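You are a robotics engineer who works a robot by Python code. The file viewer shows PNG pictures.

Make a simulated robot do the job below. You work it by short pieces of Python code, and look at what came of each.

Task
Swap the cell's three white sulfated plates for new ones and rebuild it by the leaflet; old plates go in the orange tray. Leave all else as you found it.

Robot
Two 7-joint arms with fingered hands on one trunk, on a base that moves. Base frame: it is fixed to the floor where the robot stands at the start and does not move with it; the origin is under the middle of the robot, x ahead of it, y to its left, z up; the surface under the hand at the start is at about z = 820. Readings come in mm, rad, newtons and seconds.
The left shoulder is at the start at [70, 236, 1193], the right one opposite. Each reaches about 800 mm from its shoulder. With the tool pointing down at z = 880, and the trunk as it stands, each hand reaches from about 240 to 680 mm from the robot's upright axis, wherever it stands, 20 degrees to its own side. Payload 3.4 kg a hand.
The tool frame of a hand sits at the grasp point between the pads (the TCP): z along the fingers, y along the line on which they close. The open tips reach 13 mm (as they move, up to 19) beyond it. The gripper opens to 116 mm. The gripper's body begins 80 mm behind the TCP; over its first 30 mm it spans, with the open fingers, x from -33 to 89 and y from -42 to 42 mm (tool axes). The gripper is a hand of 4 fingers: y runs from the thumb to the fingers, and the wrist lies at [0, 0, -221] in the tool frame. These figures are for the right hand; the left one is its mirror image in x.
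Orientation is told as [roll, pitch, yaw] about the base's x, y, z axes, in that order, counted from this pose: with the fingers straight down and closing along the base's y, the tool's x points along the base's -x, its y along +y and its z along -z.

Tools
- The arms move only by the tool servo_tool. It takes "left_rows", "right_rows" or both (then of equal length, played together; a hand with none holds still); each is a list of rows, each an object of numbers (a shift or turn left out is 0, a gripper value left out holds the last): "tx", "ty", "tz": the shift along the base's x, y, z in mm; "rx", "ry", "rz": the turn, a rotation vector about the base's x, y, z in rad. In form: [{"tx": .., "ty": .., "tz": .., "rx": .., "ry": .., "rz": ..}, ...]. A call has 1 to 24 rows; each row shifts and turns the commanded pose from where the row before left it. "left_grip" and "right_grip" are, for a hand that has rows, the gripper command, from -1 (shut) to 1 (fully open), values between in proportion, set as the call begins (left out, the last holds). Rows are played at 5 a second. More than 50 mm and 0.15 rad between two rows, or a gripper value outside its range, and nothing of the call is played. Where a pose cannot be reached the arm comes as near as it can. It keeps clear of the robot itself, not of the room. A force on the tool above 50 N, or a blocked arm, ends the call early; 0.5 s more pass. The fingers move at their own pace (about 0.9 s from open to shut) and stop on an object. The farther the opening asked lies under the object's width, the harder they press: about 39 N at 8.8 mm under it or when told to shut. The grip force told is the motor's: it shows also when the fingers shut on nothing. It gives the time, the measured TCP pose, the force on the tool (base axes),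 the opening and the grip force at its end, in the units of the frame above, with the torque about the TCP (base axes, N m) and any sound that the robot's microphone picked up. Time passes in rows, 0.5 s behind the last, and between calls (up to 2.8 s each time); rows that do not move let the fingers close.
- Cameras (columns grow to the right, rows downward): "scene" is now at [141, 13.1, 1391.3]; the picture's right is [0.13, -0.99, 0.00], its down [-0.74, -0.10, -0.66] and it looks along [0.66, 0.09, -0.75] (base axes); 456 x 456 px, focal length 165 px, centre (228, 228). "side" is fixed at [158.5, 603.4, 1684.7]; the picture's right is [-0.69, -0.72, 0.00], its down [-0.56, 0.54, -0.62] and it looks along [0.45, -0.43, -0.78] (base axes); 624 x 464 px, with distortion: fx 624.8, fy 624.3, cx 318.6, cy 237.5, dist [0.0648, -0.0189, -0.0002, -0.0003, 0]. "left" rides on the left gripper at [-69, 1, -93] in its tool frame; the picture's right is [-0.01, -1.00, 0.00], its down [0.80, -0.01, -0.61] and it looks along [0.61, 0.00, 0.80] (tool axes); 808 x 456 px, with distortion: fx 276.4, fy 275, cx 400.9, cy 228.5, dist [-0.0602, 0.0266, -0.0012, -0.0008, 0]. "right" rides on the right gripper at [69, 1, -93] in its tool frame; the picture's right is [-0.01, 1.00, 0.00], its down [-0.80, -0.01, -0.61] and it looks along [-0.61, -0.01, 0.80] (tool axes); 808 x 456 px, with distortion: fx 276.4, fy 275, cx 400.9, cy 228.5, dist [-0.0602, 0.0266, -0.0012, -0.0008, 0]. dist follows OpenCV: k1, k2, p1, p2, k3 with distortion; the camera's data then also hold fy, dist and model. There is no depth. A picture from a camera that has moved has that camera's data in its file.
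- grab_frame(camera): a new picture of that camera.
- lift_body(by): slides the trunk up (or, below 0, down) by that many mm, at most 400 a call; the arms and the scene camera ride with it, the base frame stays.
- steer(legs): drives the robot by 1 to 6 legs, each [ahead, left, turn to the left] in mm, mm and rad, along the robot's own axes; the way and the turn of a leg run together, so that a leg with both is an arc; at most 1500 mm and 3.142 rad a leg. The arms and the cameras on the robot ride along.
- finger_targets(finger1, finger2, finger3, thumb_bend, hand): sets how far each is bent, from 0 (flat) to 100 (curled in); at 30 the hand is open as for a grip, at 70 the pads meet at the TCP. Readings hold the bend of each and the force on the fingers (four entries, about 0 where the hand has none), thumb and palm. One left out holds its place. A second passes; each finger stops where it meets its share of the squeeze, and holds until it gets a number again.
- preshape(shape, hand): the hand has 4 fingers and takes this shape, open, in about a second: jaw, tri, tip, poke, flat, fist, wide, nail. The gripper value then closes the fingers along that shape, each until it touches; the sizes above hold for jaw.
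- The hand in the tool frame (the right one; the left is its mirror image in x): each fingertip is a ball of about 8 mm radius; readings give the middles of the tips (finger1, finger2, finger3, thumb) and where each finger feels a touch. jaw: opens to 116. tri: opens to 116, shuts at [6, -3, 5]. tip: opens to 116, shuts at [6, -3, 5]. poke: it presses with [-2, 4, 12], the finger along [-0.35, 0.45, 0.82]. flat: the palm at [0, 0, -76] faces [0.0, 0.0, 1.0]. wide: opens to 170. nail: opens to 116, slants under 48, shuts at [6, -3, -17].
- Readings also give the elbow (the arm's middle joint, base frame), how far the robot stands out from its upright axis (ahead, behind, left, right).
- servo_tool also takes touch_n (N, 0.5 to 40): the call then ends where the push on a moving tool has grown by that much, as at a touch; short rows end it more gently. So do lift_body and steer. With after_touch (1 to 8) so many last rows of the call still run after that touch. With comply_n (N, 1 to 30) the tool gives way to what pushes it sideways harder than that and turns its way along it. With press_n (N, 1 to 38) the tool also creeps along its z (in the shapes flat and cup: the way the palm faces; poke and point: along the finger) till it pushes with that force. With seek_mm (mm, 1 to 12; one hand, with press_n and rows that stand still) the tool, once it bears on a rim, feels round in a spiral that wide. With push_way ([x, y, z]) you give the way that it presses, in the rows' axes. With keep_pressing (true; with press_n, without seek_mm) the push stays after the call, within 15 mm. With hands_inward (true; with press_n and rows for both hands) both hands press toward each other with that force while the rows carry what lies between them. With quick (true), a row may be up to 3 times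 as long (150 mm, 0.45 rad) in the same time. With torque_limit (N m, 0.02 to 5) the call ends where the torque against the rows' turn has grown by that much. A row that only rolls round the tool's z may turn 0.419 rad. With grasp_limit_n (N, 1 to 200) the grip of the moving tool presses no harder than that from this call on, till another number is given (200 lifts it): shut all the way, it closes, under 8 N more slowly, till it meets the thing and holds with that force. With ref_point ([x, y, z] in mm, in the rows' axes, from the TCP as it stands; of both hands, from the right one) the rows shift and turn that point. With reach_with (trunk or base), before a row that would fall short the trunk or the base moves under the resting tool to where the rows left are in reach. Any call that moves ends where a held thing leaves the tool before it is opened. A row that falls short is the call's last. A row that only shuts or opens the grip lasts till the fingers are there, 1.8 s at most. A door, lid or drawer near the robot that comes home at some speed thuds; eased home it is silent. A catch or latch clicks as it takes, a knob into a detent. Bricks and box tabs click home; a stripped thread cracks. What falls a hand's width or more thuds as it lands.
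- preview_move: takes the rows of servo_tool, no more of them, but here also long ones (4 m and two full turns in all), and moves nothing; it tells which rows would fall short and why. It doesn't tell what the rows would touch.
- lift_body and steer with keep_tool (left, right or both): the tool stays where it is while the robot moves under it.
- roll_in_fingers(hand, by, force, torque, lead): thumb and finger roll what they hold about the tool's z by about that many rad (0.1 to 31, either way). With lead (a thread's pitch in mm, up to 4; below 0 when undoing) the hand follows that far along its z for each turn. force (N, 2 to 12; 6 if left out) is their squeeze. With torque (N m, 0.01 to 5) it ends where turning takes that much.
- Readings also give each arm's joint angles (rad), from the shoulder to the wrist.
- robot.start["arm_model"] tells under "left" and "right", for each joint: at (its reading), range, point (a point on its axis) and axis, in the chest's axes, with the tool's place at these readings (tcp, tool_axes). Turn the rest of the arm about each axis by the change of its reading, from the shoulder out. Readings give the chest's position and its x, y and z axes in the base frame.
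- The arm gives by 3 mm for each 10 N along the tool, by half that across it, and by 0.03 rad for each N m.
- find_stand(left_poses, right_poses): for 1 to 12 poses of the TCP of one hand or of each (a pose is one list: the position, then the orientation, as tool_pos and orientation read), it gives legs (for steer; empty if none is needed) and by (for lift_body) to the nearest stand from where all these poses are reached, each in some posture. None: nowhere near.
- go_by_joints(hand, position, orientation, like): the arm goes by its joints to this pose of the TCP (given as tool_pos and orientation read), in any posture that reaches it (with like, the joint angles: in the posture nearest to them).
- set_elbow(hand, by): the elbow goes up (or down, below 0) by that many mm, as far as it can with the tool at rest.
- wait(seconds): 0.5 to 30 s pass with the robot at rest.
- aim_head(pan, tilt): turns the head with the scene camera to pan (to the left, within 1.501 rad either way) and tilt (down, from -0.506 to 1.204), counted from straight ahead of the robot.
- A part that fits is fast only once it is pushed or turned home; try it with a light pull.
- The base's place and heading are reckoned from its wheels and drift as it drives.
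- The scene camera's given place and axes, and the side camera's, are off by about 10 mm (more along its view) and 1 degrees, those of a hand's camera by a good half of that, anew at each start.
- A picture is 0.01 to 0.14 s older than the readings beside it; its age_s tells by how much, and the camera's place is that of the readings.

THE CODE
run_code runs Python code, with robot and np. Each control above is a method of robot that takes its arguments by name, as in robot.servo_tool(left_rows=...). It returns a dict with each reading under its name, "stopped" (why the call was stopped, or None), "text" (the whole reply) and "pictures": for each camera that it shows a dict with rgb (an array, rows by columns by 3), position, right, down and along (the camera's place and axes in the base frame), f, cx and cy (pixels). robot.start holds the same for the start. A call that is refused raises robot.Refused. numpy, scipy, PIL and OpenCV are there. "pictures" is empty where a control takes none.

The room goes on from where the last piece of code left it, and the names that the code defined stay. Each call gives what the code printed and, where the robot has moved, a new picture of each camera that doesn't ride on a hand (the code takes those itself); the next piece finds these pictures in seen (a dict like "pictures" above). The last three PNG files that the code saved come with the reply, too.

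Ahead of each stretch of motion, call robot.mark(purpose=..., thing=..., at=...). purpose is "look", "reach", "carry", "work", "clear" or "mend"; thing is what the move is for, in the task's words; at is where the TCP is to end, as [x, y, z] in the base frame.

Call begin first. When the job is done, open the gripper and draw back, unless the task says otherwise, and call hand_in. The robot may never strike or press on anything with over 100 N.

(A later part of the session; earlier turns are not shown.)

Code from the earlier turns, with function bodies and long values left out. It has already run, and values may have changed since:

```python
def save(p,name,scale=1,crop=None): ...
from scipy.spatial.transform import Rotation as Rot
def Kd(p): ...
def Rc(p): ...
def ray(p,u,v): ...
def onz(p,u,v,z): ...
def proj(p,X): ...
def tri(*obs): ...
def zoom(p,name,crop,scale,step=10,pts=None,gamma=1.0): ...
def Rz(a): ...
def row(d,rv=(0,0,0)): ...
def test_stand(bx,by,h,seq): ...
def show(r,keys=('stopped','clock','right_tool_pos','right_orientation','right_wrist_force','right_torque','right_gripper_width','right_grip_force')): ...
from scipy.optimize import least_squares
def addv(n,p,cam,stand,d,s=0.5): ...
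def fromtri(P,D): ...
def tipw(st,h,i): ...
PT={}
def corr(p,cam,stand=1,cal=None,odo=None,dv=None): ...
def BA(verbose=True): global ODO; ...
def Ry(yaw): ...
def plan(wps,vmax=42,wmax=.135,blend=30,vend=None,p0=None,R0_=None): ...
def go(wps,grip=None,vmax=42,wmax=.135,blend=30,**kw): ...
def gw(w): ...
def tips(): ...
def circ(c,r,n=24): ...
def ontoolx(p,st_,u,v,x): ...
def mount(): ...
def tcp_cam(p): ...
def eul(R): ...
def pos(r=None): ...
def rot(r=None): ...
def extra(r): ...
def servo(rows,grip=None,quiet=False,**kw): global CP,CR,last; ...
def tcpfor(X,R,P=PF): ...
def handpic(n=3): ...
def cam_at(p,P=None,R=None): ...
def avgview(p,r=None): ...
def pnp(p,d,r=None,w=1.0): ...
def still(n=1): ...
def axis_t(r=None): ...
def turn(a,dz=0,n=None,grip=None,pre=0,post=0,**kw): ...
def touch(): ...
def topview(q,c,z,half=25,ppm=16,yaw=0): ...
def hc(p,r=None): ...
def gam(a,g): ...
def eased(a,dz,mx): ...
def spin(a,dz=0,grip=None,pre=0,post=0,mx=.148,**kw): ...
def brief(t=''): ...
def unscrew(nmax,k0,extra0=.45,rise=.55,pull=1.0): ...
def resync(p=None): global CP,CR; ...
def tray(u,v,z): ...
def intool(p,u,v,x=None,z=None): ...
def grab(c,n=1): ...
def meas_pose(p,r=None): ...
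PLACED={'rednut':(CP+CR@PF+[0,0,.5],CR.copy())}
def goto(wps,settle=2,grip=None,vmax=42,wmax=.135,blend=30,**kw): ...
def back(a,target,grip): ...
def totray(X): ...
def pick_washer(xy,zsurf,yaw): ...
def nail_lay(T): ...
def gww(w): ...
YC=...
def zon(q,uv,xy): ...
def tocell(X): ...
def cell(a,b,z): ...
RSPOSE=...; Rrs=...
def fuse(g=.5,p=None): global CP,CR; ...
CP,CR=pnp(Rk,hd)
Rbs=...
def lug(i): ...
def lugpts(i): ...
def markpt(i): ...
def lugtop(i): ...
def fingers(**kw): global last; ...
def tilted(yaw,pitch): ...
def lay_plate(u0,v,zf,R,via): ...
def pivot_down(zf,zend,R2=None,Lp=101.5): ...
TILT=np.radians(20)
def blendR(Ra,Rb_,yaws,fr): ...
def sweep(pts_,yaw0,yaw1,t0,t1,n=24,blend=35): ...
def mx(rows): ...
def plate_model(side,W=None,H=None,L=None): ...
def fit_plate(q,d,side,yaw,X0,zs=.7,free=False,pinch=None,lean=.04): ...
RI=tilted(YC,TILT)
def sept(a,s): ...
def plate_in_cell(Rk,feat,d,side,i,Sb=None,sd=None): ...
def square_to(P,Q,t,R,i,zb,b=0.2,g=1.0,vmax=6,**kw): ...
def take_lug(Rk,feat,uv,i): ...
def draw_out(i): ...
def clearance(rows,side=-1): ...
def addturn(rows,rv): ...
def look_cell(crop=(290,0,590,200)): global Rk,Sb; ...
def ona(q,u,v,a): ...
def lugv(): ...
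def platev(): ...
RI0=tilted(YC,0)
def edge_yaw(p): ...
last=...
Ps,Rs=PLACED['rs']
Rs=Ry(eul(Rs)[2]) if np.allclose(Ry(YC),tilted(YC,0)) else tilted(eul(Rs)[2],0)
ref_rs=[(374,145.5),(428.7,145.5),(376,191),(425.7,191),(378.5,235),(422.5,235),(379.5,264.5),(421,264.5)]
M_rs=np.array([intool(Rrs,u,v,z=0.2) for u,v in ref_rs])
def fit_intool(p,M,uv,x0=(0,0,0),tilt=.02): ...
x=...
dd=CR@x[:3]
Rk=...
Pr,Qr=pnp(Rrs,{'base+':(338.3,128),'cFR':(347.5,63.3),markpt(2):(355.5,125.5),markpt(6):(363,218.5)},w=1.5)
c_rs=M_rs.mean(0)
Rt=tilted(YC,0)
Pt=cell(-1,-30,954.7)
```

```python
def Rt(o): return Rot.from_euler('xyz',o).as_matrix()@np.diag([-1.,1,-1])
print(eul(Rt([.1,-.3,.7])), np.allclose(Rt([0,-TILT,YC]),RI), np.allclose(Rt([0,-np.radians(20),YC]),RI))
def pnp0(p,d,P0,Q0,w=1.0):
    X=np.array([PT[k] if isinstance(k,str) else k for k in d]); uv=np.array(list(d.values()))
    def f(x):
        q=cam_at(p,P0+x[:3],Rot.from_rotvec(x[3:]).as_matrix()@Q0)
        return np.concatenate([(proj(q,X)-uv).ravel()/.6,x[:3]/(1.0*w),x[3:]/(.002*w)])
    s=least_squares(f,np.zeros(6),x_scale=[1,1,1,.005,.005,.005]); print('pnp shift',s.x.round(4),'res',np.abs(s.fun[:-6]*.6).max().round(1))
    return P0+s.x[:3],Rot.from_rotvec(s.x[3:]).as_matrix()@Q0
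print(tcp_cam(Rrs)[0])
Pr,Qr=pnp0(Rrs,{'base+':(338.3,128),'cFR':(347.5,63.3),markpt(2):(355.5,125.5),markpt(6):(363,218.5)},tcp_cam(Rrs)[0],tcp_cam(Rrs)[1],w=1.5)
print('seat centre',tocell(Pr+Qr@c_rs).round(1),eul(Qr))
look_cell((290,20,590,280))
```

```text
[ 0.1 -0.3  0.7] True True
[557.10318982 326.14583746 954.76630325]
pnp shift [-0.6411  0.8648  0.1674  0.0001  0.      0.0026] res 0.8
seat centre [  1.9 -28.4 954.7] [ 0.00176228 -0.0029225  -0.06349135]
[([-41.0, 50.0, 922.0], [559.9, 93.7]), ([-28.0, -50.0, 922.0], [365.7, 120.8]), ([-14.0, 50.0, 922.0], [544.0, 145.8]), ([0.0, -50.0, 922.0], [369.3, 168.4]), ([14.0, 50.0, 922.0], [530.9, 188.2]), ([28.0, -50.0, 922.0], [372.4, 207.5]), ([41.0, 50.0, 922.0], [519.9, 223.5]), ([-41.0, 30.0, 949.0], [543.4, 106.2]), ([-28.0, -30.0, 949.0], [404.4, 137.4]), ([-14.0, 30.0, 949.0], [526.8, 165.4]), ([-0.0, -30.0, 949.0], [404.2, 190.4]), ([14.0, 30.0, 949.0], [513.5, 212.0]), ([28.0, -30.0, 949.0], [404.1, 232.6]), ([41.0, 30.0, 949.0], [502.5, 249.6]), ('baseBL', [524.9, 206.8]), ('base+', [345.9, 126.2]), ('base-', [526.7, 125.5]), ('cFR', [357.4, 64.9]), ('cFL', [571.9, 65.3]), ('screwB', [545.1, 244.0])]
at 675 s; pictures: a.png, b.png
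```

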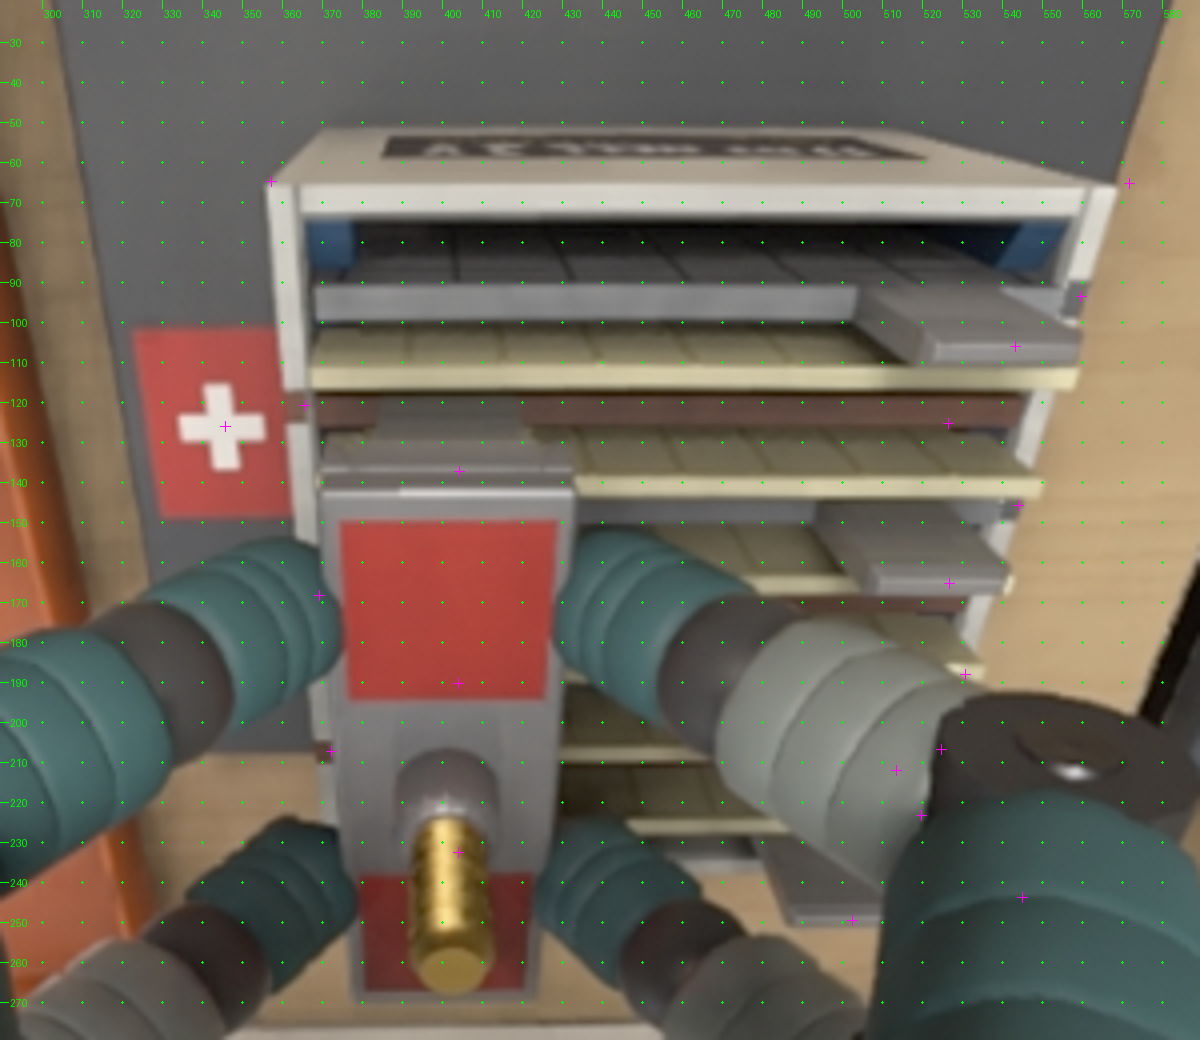

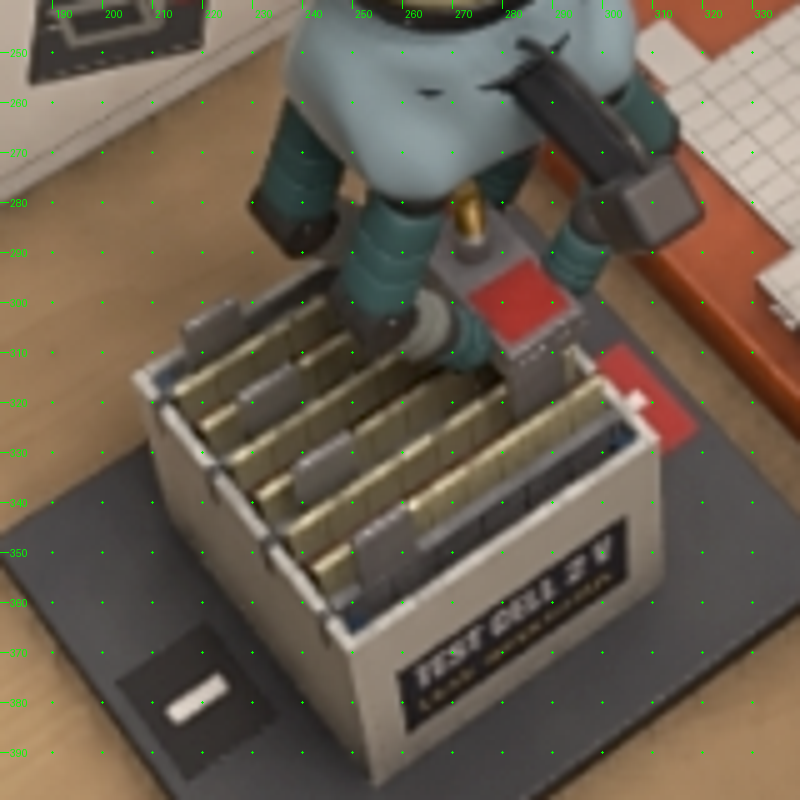

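```python
feat={'base+':(344.8,126.3),'cFR':(356,65.8),'cFL':(568.8,66.3),markpt(2):(363.5,121.3),markpt(1):(558.5,94.3),markpt(6):(370.3,207.5),lugtop(1):(540.3,107),lugtop(3):(525,164.5)}
P,Q=pnp(Rk,feat)
x=fit_intool(Rk,M_rs,[(374.8,149.5),(428.8,149.5),(376.8,194.3),(425.8,194),(379.5,238.3),(423.3,238.3),(380.5,267),(421,266.8)],tilt=.01)
Rh=Rot.from_rotvec(x[3:]).as_matrix(); Xs=(M_rs@Rh.T+x[:3])@Q.T+P
cs=Xs.mean(0); print('centre',tocell(cs).round(1),'near',tocell(Xs[:2].mean(0)).round(1),'far',tocell(Xs[6:].mean(0)).round(1))
Xr=M_rs@Qr.T+Pr; print('before near',tocell(Xr[:2].mean(0)).round(1),'far',tocell(Xr[6:].mean(0)).round(1))
q=cam_at(Rk,P,Q); print('lug2 base edges',[tocell(onz(q,u,118.5,924)).round(1) for u in (383.5,420)])
```

```text
pnp shift [-0.208   0.9408  0.401   0.0004  0.0003  0.0003] res 1.1
in tool [-1.641  0.251 -0.088  0.    -0.005 -0.003] res 0.6
centre [  1.5 -30.7 971. ] near [-30.5 -30.4 970.9] far [ 33.3 -31.  971.1]
before near [-30.  -28.6 954.6] far [ 33.7 -28.2 954.8]
lug2 base edges [array([-29.4, -39.6, 924. ]), array([-29.3, -20.4, 924. ])]
at 675 s; pictures: none, as the robot has not moved
```

```python
c=Rz(YC)@np.array([-.3,1.0,0])
robot.mark(purpose='work',thing='red strap',at=(pos()+c+[0,0,-16.5]).tolist())
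servo([row(c/2+[0,0,-1.5])]*2+[row([0,0,-1.5])]*11,touch_n=4,quiet=True); brief('down'); touch()
look_cell((290,20,590,280)); print(meas_pose(Rk)[0])
```

```text
down None t 678.0 p [553.5, 327.2, 953.8] yaw -0.082 F [0.6, -0.5, -0.2] T 0.029 ff [20.1, 20.0, 20.3, 0.1] w 23.0 cz 952.2
['right_touch: [[18.8, 12.9, 4.0], [-18.9, 13.0, 4.6], [-19.4, -11.9, 3.9], [18.6, -11.6, 3.1]]']
[([-41.0, 50.0, 922.0], [569.5, 103.2]), ([-28.0, -50.0, 922.0], [355.5, 132.5]), ([-14.0, 50.0, 922.0], [550.9, 159.0]), ([0.0, -50.0, 922.0], [360.6, 183.0]), ([14.0, 50.0, 922.0], [535.9, 203.5]), ([28.0, -50.0, 922.0], [364.8, 223.7]), ([41.0, 50.0, 922.0], [523.5, 239.9]), ([-41.0, 30.0, 949.0], [552.8, 119.4]), ([-28.0, -30.0, 949.0], [396.8, 153.5]), ([-14.0, 30.0, 949.0], [533.0, 183.2]), ([-0.0, -30.0, 949.0], [397.6, 209.9]), ([14.0, 30.0, 949.0], [517.5, 232.2]), ([28.0, -30.0, 949.0], [398.2, 253.5]), ([41.0, 30.0, 949.0], [505.1, 270.5]), ('baseBL', [527.6, 216.4]), ('base+', [338.6, 133.3]), ('base-', [530.3, 132.5]), ('cFR', [345.0, 71.8]), ('cFL', [583.5, 72.1]), ('screwB', [548.1, 253.4])]
[553.79903973 327.08413257 953.87265193]
at 678 s; pictures: scene, side, a.png, b.png
```

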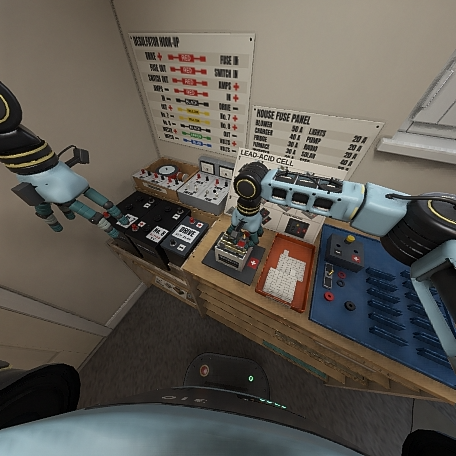

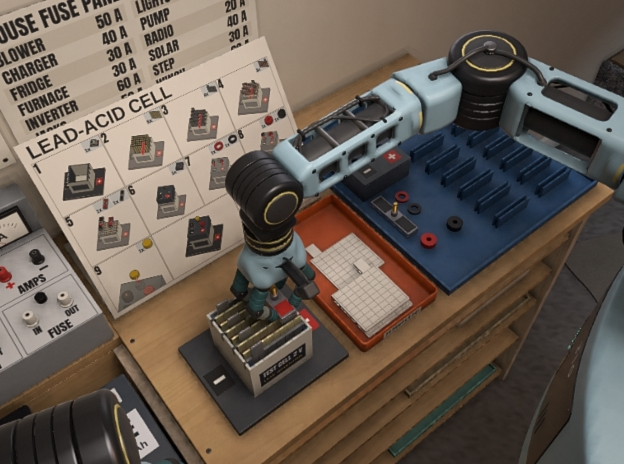

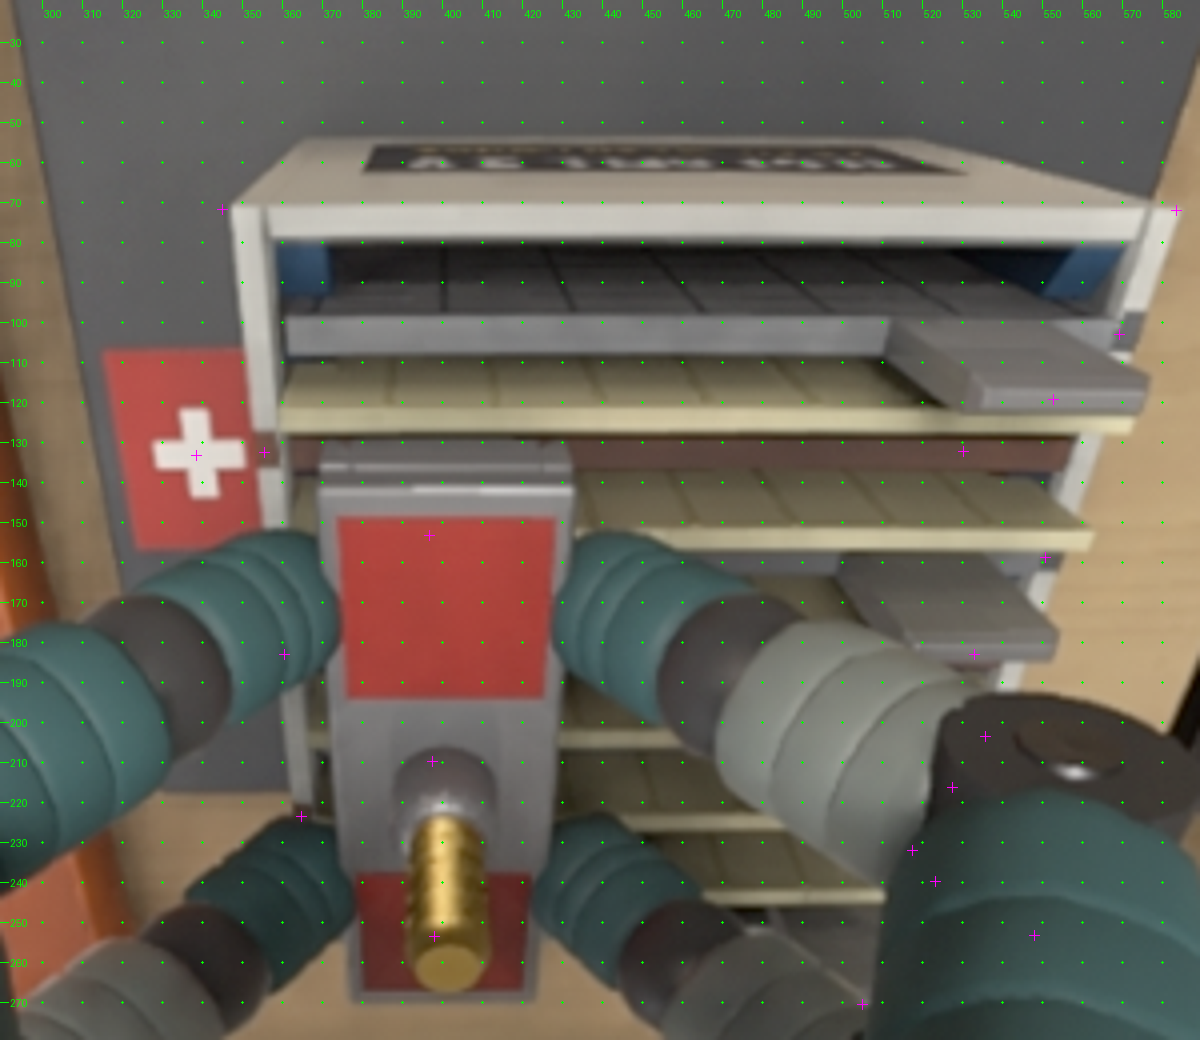

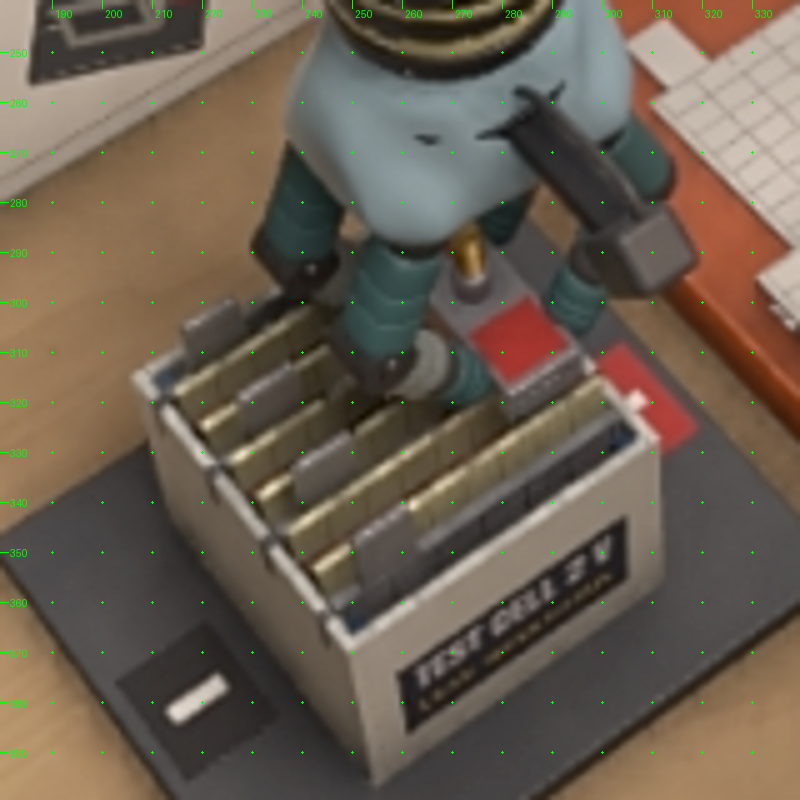

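```python
servo([row([0,0,-.7])]*3+still(1),touch_n=4,quiet=True); brief('press')
Rk2=handpic(); print(meas_pose(Rk2)[0])
feat={'base+':(339.3,132.8),'cFR':(347.3,71.3),'cFL':(584.5,71.3),markpt(2):(356.3,131.8),markpt(1):(572,102.5),lugtop(1):(553.8,117.5)}
P,Q=pnp0(Rk,feat,np.array([553.8,327.08,953.87]),CR)
Xs=(M_rs@Rh.T+x[:3]+[.3,-.15,0])@Q.T+P; print('centre',tocell(Xs.mean(0)).round(1),'near',tocell(Xs[:2].mean(0)).round(1),'far',tocell(Xs[6:].mean(0)).round(1))
zoom(Rk2,'a.png',(290,20,590,280),3,step=10,gamma=.7); zoom(Rbs,'b.png',(290,20,520,330),3.5,step=10,gamma=.6)
```

```text
["stopped in row 4 (right hand): the force on the tool changed by as much as was asked; the commanded pose now lies on the row's line, as far along as the tool got"]
press stopped in row 4 (right hand): the force on the tool changed by as much as was asked; the commanded pose now lies on the row's line, as far along as the tool got t 679.4 p [553.2, 326.6, 954.6] yaw -0.082 F [0.0, 0.0, 0.0] T 0.01 ff [20.3, 20.3, 20.3, 0.0] w 23.0 cz 954.6
[553.41861309 326.20296511 954.01164702]
pnp shift [ 0.2826 -0.7263  0.2751 -0.0004  0.0003 -0.0003] res 1.3
centre [  0.9 -29.2 954. ] near [-31.  -28.8 953.9] far [ 32.8 -29.5 954.2]
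at 679 s; pictures: scene, side, a.png, b.png
```

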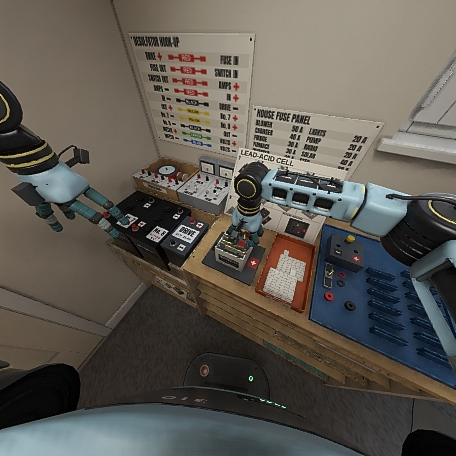

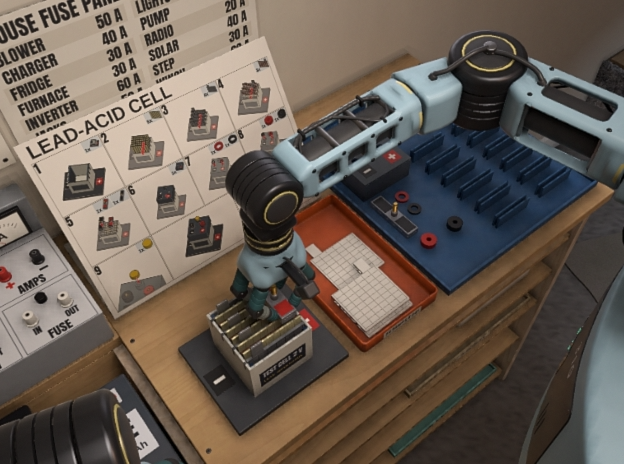

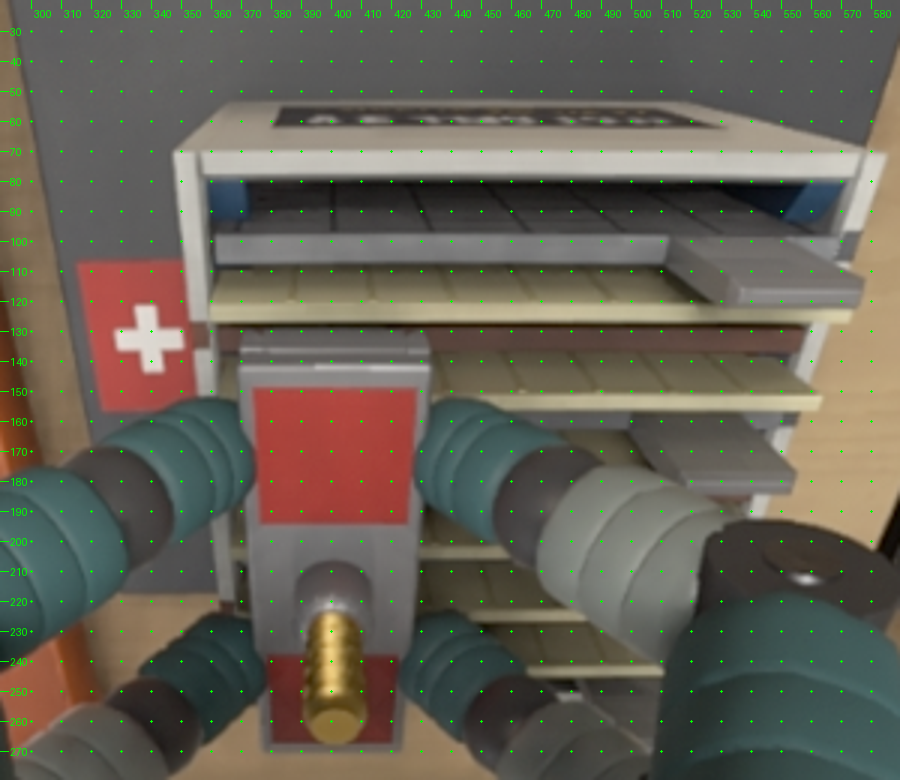

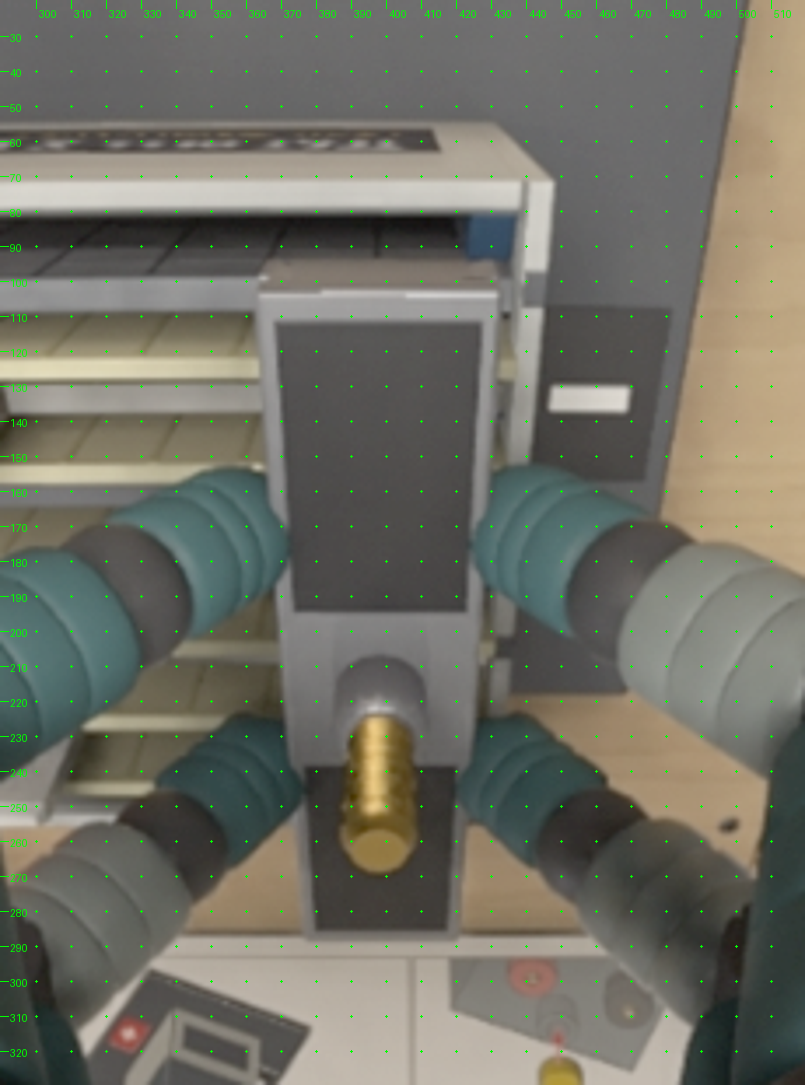

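```python
ref_bs=[(368.1,111.5),(427.5,111.5),(373.5,194.4),(422.9,194.4),(376.4,238.6),(420.6,238.4),(379.5,285.5),(417.8,285.5)]
M_bs=np.array([intool(Rbs,u,v,z=0.0) for u,v in ref_bs]); print(M_bs.round(1))
Pb,Qb=pnp0(Rbs,{'cFL':(448,71.2),'base-':(457.8,133.5),markpt(1):(442,102),'screwB':(497.8,255.2),markpt(5):(433.2,204.6)},*tcp_cam(Rbs),w=1.5)
Xr=M_bs@Qb.T+Pb; print('black seat near',tocell(Xr[:2].mean(0)).round(1),'far',tocell(Xr[6:].mean(0)).round(1))
robot.mark(purpose='clear',thing='red strap',at=(pos()+[0,0,52]).tolist())
servo(still(3)+plan([(pos()+[0,0,52],None)],vmax=16)[:-1],grip=gww(31),quiet=True); brief('up')
Rup=handpic(); zoom(Rup,'b.png',(290,20,590,280),3,step=10,gamma=.7)
Ps,Rs=PLACED['bs']; Rs=tilted(eul(Rs)[2],0)
robot.mark(purpose='reach',thing='black strap',at=Ps.tolist())
goto([(np.array([565,230,1008.]),None),(Ps+[0,0,85],Rs),(Ps+[0,0,28],Rs)],vmax=[40,40,14],blend=30,settle=1,quiet=True); brief('over')
Rk=handpic(); zoom(Rk,'a.png',(290,20,520,330),3.5,step=10,gamma=.6)
```

```text
[[ 43.8 -10.9   0. ]
 [ 43.7  10.2   0. ]
 [  9.7 -11.2   0. ]
 [  9.6   9.9   0. ]
 [-14.8 -11.5   0. ]
 [-14.9   9.8  -0. ]
 [-48.8 -11.8   0. ]
 [-49.    9.5   0. ]]
pnp shift [-0.2073 -0.4763 -0.4036  0.0008  0.0003  0.0001] res 0.5
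black seat near [-45.1  30.5 953.9] far [ 47.5  30.6 953.8]
up None t 682.0 p [555.5, 325.8, 1003.0] yaw -0.082 F [0.1, 0.8, -0.3] T 0.035 ff [0.0, 0.0, 0.0, 0.1] w 30.7 cz 1001.5
over None t 685.8 p [604.9, 16.2, 866.0] yaw -0.074 F [-0.3, 0.3, 0.1] T -0.025 ff [0.1, 0.0, 0.0, 0.0] w 30.7 cz 867.1
at 686 s; pictures: scene, side, b.png, a.png
```

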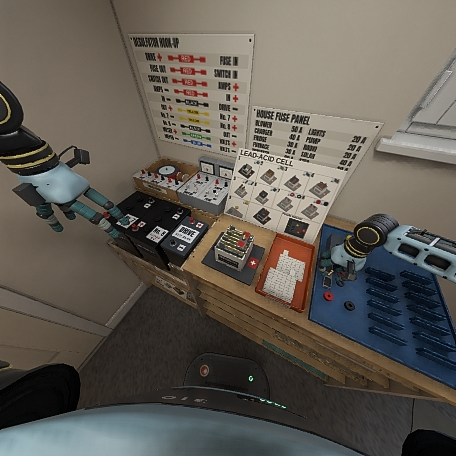

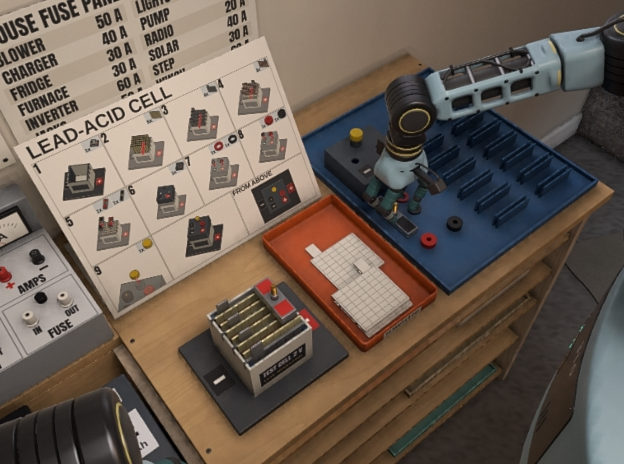

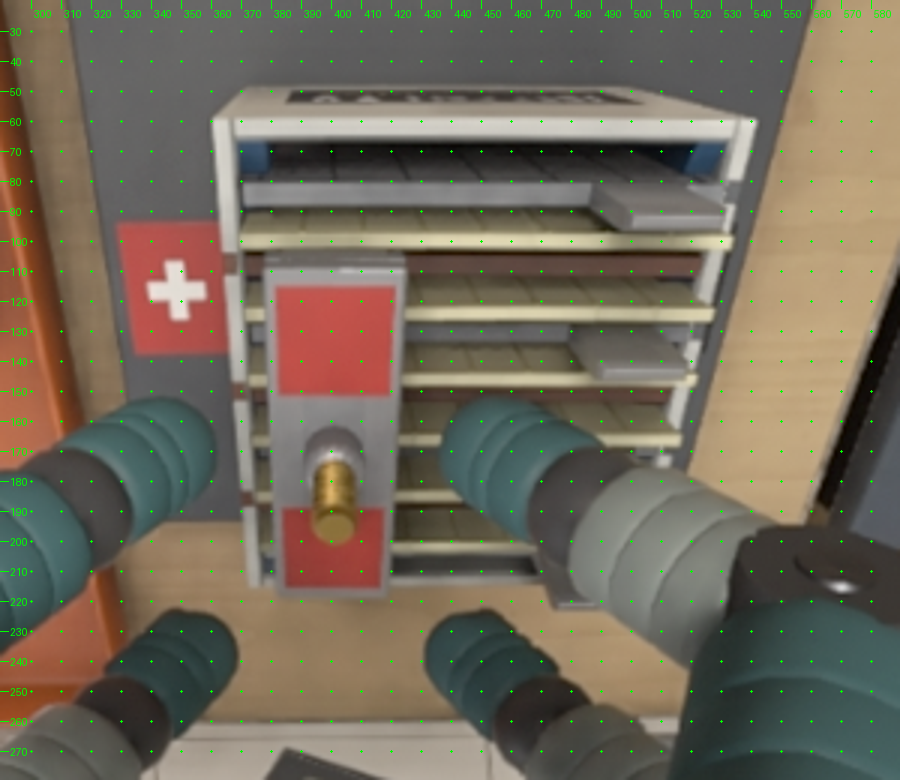

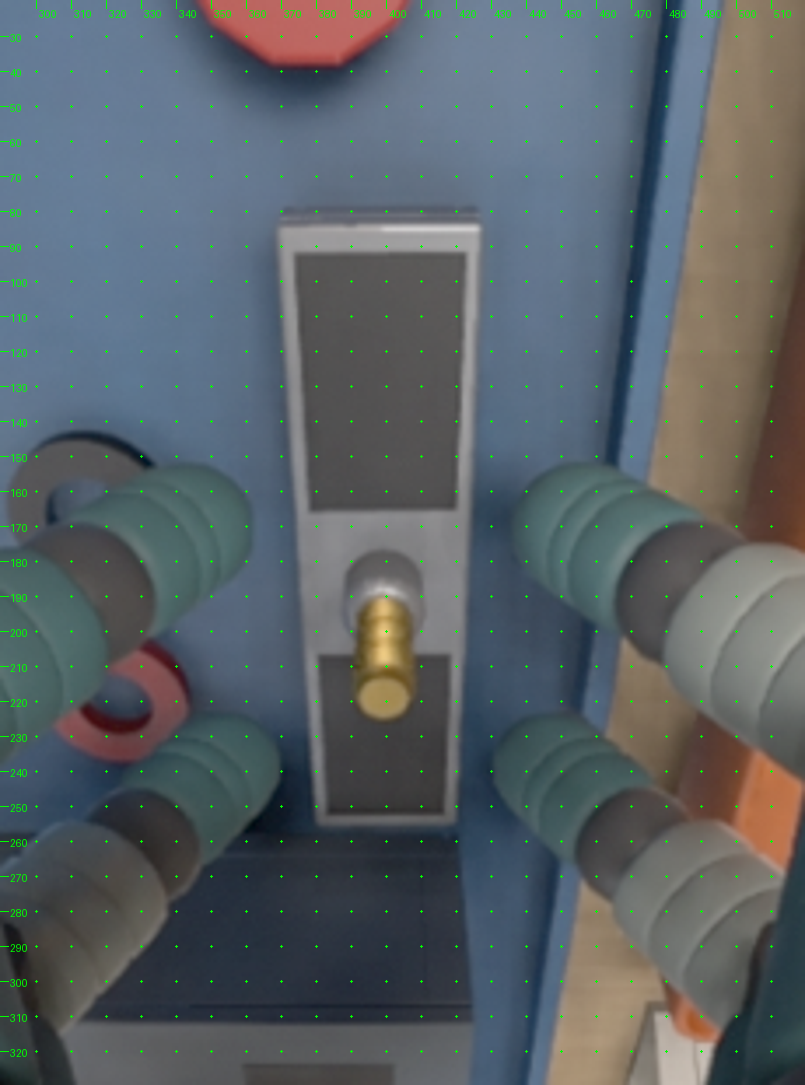

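```python
x=fit_intool(Rk,M_bs,[(373.5,91.8),(423.2,91.8),(378.1,165.5),(420.1,165.5),(380.4,206.6),(418.1,206.6),(382.6,252.4),(416.4,252.4)],(0,0,28),tilt=.005)
dd=CR@(x[:3]+[-1.5,-.7,0]); print(dd)
if abs(dd[2]+27.5)<3 and np.linalg.norm(dd[:2])<5:
    go([(pos()+dd,None)],vmax=9,touch_n=5,quiet=True); brief('down')
    if not last['stopped']:
        servo(still(5),grip=gww(8),grasp_limit_n=22,quiet=True); brief('grip'); touch()
        Rg=handpic(); zoom(Rg,'c.png',(290,20,520,330),3,step=10,gamma=.6,pts=ref_bs)
        if min(last['right_finger forces'][:3])>12:
            Pt=cell(0,30.5,954)
            robot.mark(purpose='carry',thing='black strap',at=Pt.tolist())
            goto([(pos()+[0,0,70],None),(np.array([570,210,1012.]),RI0),(Pt+[0,-25,58],RI0),(Pt+[0,0,45],RI0),(Pt+[0,0,17],RI0)],vmax=[20,40,36,25,9],blend=25,settle=2,quiet=True); brief('over'); touch()
            look_cell((230,40,530,300))
```

```text
in tool [ 1.682  0.284 25.735 -0.001 -0.    -0.003] res 0.5
[ -0.21112812  -0.40166304 -25.73548154]
down None t 687.5 p [602.8, 17.4, 840.8] yaw -0.074 F [0.2, 0.1, 1.2] T -0.022 ff [0.2, 0.2, 0.2, 0.0] w 30.7 cz 841.4
grip None t 688.9 p [603.8, 17.7, 839.3] yaw -0.074 F [0.3, 0.0, 0.1] T -0.01 ff [18.8, 18.3, 18.5, 0.0] w 23.9 cz 841.4
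['right_touch: [[19.1, 12.8, 3.9], [-18.8, 12.5, 5.0], [-19.4, -11.9, 3.9], [19.0, -12.7, 3.2]]']
over None t 694.0 p [560.0, 386.8, 969.4] yaw -0.085 F [-0.8, -0.1, -3.2] T -0.007 ff [17.9, 18.0, 18.3, 0.0] w 23.6 cz 971.0
['right_touch: [[18.5, 13.2, 4.3], [-19.4, 12.7, 4.2], [-19.3, -12.2, 3.6], [19.0, -11.8, 3.8]]']
[([-41.0, 50.0, 922.0], [438.2, 89.6]), ([-28.0, -50.0, 922.0], [248.0, 120.5]), ([-14.0, 50.0, 922.0], [434.7, 143.1]), ([0.0, -50.0, 922.0], [263.4, 167.9]), ([14.0, 50.0, 922.0], [431.8, 186.7]), ([28.0, -50.0, 922.0], [276.2, 206.8]), ([41.0, 50.0, 922.0], [429.4, 222.7]), ([-41.0, 30.0, 949.0], [397.4, 102.4]), ([-28.0, -30.0, 949.0], [265.6, 136.8]), ([-14.0, 30.0, 949.0], [398.2, 163.3]), ([-0.0, -30.0, 949.0], [281.5, 189.8]), ([14.0, 30.0, 949.0], [398.9, 211.1]), ([28.0, -30.0, 949.0], [294.3, 232.0]), ([41.0, 30.0, 949.0], [399.4, 249.3]), ('baseBL', [466.1, 205.6]), ('base+', [272.8, 125.6]), ('base-', [455.1, 122.9]), ('cFR', [225.8, 64.1]), ('cFL', [443.5, 60.5]), ('screwB', [495.8, 243.3])]
at 694 s; pictures: scene, side, c.png, a.png, b.png
```

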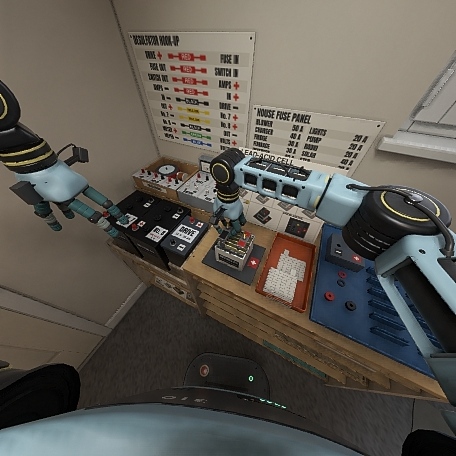

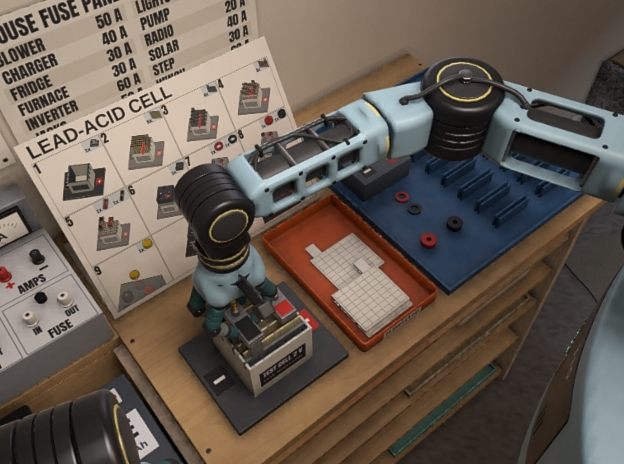

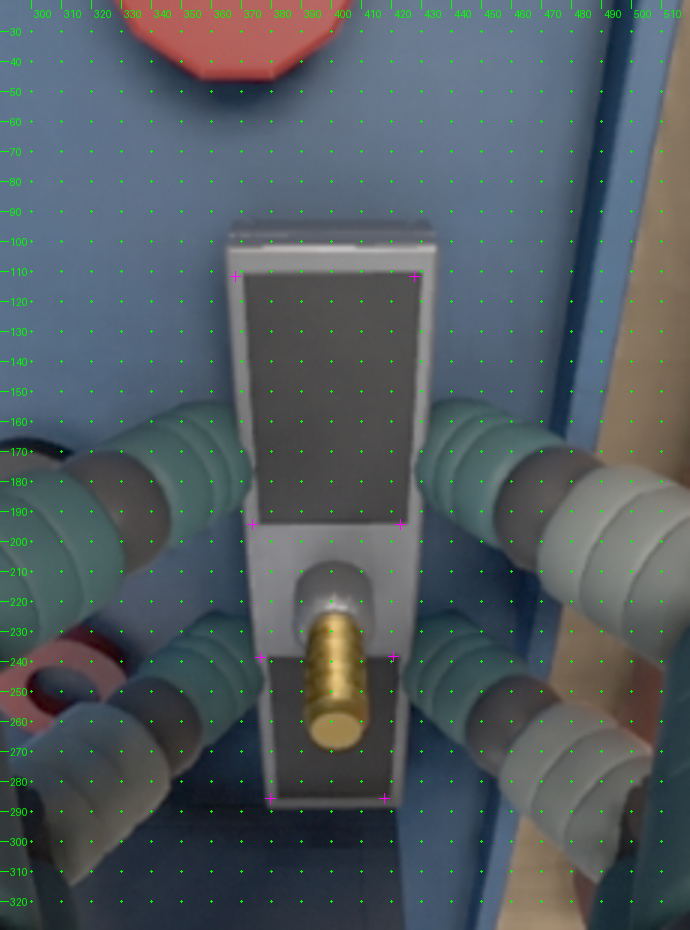

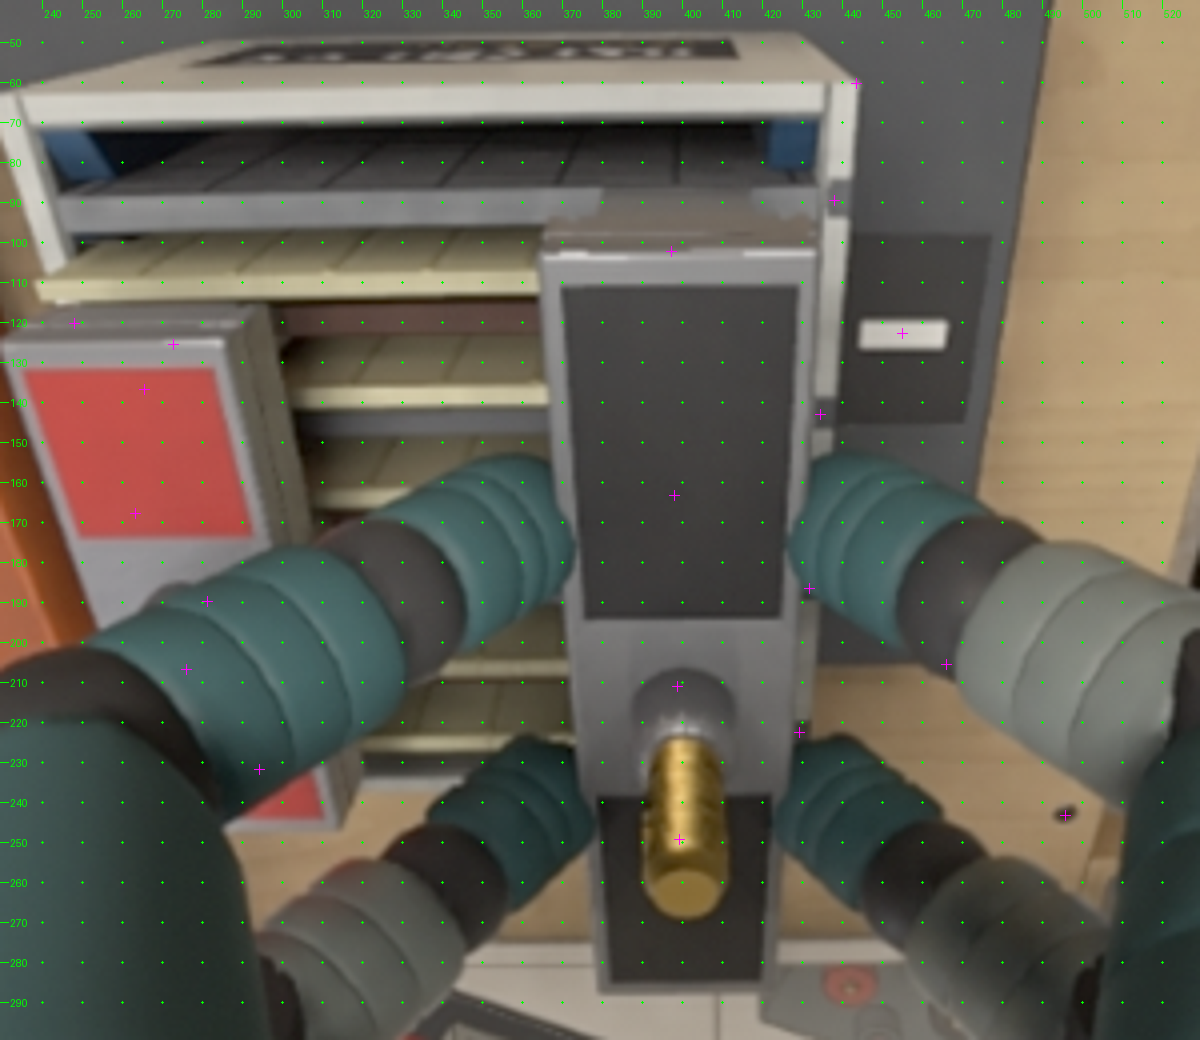

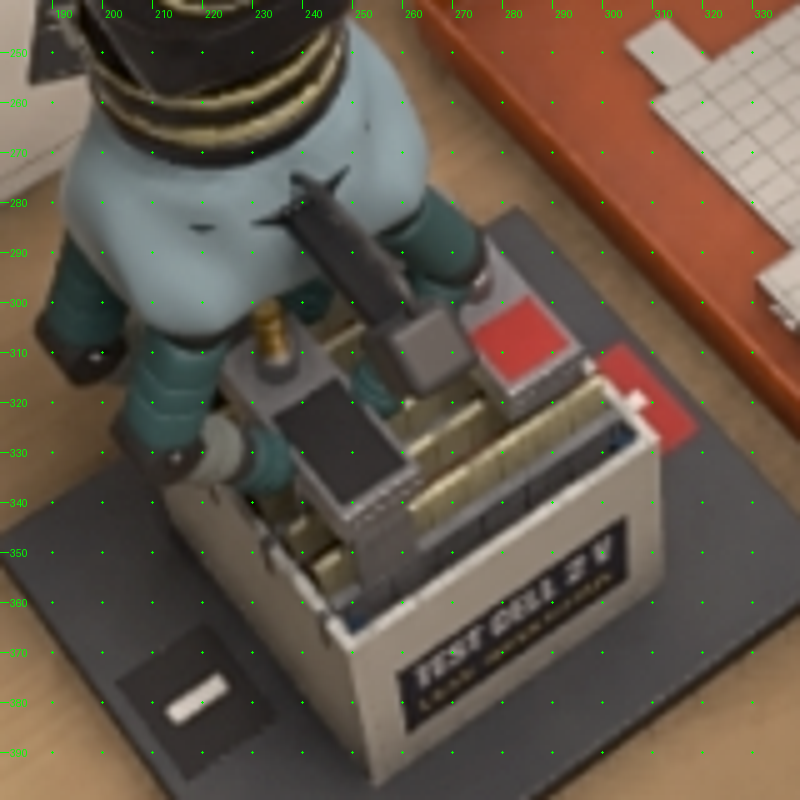

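```python
feat={'cFL':(443.5,60),'base-':(455.5,123.3),markpt(1):(439,89),markpt(3):(435.8,142.8),'screwB':(495.8,243),markpt(7):(429.5,222.3)}
P,Q=pnp(Rk,feat)
x=fit_intool(Rk,M_bs,[(369.8,111.3),(429.3,111),(375.5,194.3),(425,194),(378.8,238.3),(422.8,238),(382,285),(420,284.8)],tilt=.01)
Rh=Rot.from_rotvec(x[3:]).as_matrix(); Xs=(M_bs@Rh.T+x[:3])@Q.T+P
n_,f_=tocell(Xs[:2].mean(0)),tocell(Xs[6:].mean(0)); print('near',n_.round(1),'far',f_.round(1))
e=np.array([1.0,30.3])-(n_+f_)[:2]/2; dy=-(f_[1]-n_[1])/92; print(e,dy)
if np.linalg.norm(e)<3.5 and abs(dy)<.03:
    c=Rz(YC)@np.array([e[0],e[1],0])
    robot.mark(purpose='work',thing='black strap',at=(pos()+c+[0,0,-16]).tolist())
    servo([row(c/2+[0,0,-1],[0,0,dy/2])]*2+[row([0,0,-1.5])]*12+still(1),touch_n=5,quiet=True); brief('down'); touch()
    look_cell((230,40,530,300)); print(meas_pose(Rk)[0])
```

```text
pnp shift [ 0.1449 -0.2794  0.1588  0.0001  0.0004  0.0001] res 0.6
in tool [ 0.115  0.955  0.106 -0.001  0.004 -0.008] res 0.2
near [-43.   30.7 970.1] far [ 49.7  30.6 970. ]
[-2.33927    -0.32794124] 0.0009055030271771598
["stopped in row 15 (right hand): the force on the tool changed by as much as was asked; the commanded pose now lies on the row's line, as far along as the tool got"]
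down stopped in row 15 (right hand): the force on the tool changed by as much as was asked; the commanded pose now lies on the row's line, as far along as the tool got t 697.6 p [559.1, 386.6, 952.7] yaw -0.085 F [0.3, 1.3, -2.7] T -0.015 ff [18.1, 18.4, 18.5, 0.0] w 23.5 cz 952.7
['right_touch: [[18.9, 13.4, 4.6], [-19.3, 12.9, 3.8], [-20.1, -12.4, 4.2], [18.8, -11.8, 2.4]]']
[([-41.0, 50.0, 922.0], [443.2, 101.2]), ([-28.0, -50.0, 922.0], [235.0, 134.4]), ([-14.0, 50.0, 922.0], [438.9, 158.3]), ([0.0, -50.0, 922.0], [253.2, 184.2]), ([14.0, 50.0, 922.0], [435.3, 203.8]), ([28.0, -50.0, 922.0], [268.0, 224.4]), ([41.0, 50.0, 922.0], [432.3, 240.7]), ([-41.0, 30.0, 949.0], [398.5, 118.2]), ([-28.0, -30.0, 949.0], [252.0, 155.3]), ([-14.0, 30.0, 949.0], [399.3, 183.5]), ([-0.0, -30.0, 949.0], [271.3, 211.1]), ([14.0, 30.0, 949.0], [399.9, 233.2]), ([28.0, -30.0, 949.0], [286.5, 254.3]), ([41.0, 30.0, 949.0], [400.3, 272.0]), ('baseBL', [469.7, 216.3]), ('base+', [266.3, 134.1]), ('base-', [459.0, 131.3]), ('cFR', [208.5, 73.8]), ('cFL', [449.5, 69.6]), ('screwB', [499.9, 253.7])]
[559.21840618 385.91890998 953.08868875]
at 698 s; pictures: scene, side, a.png, b.png
```

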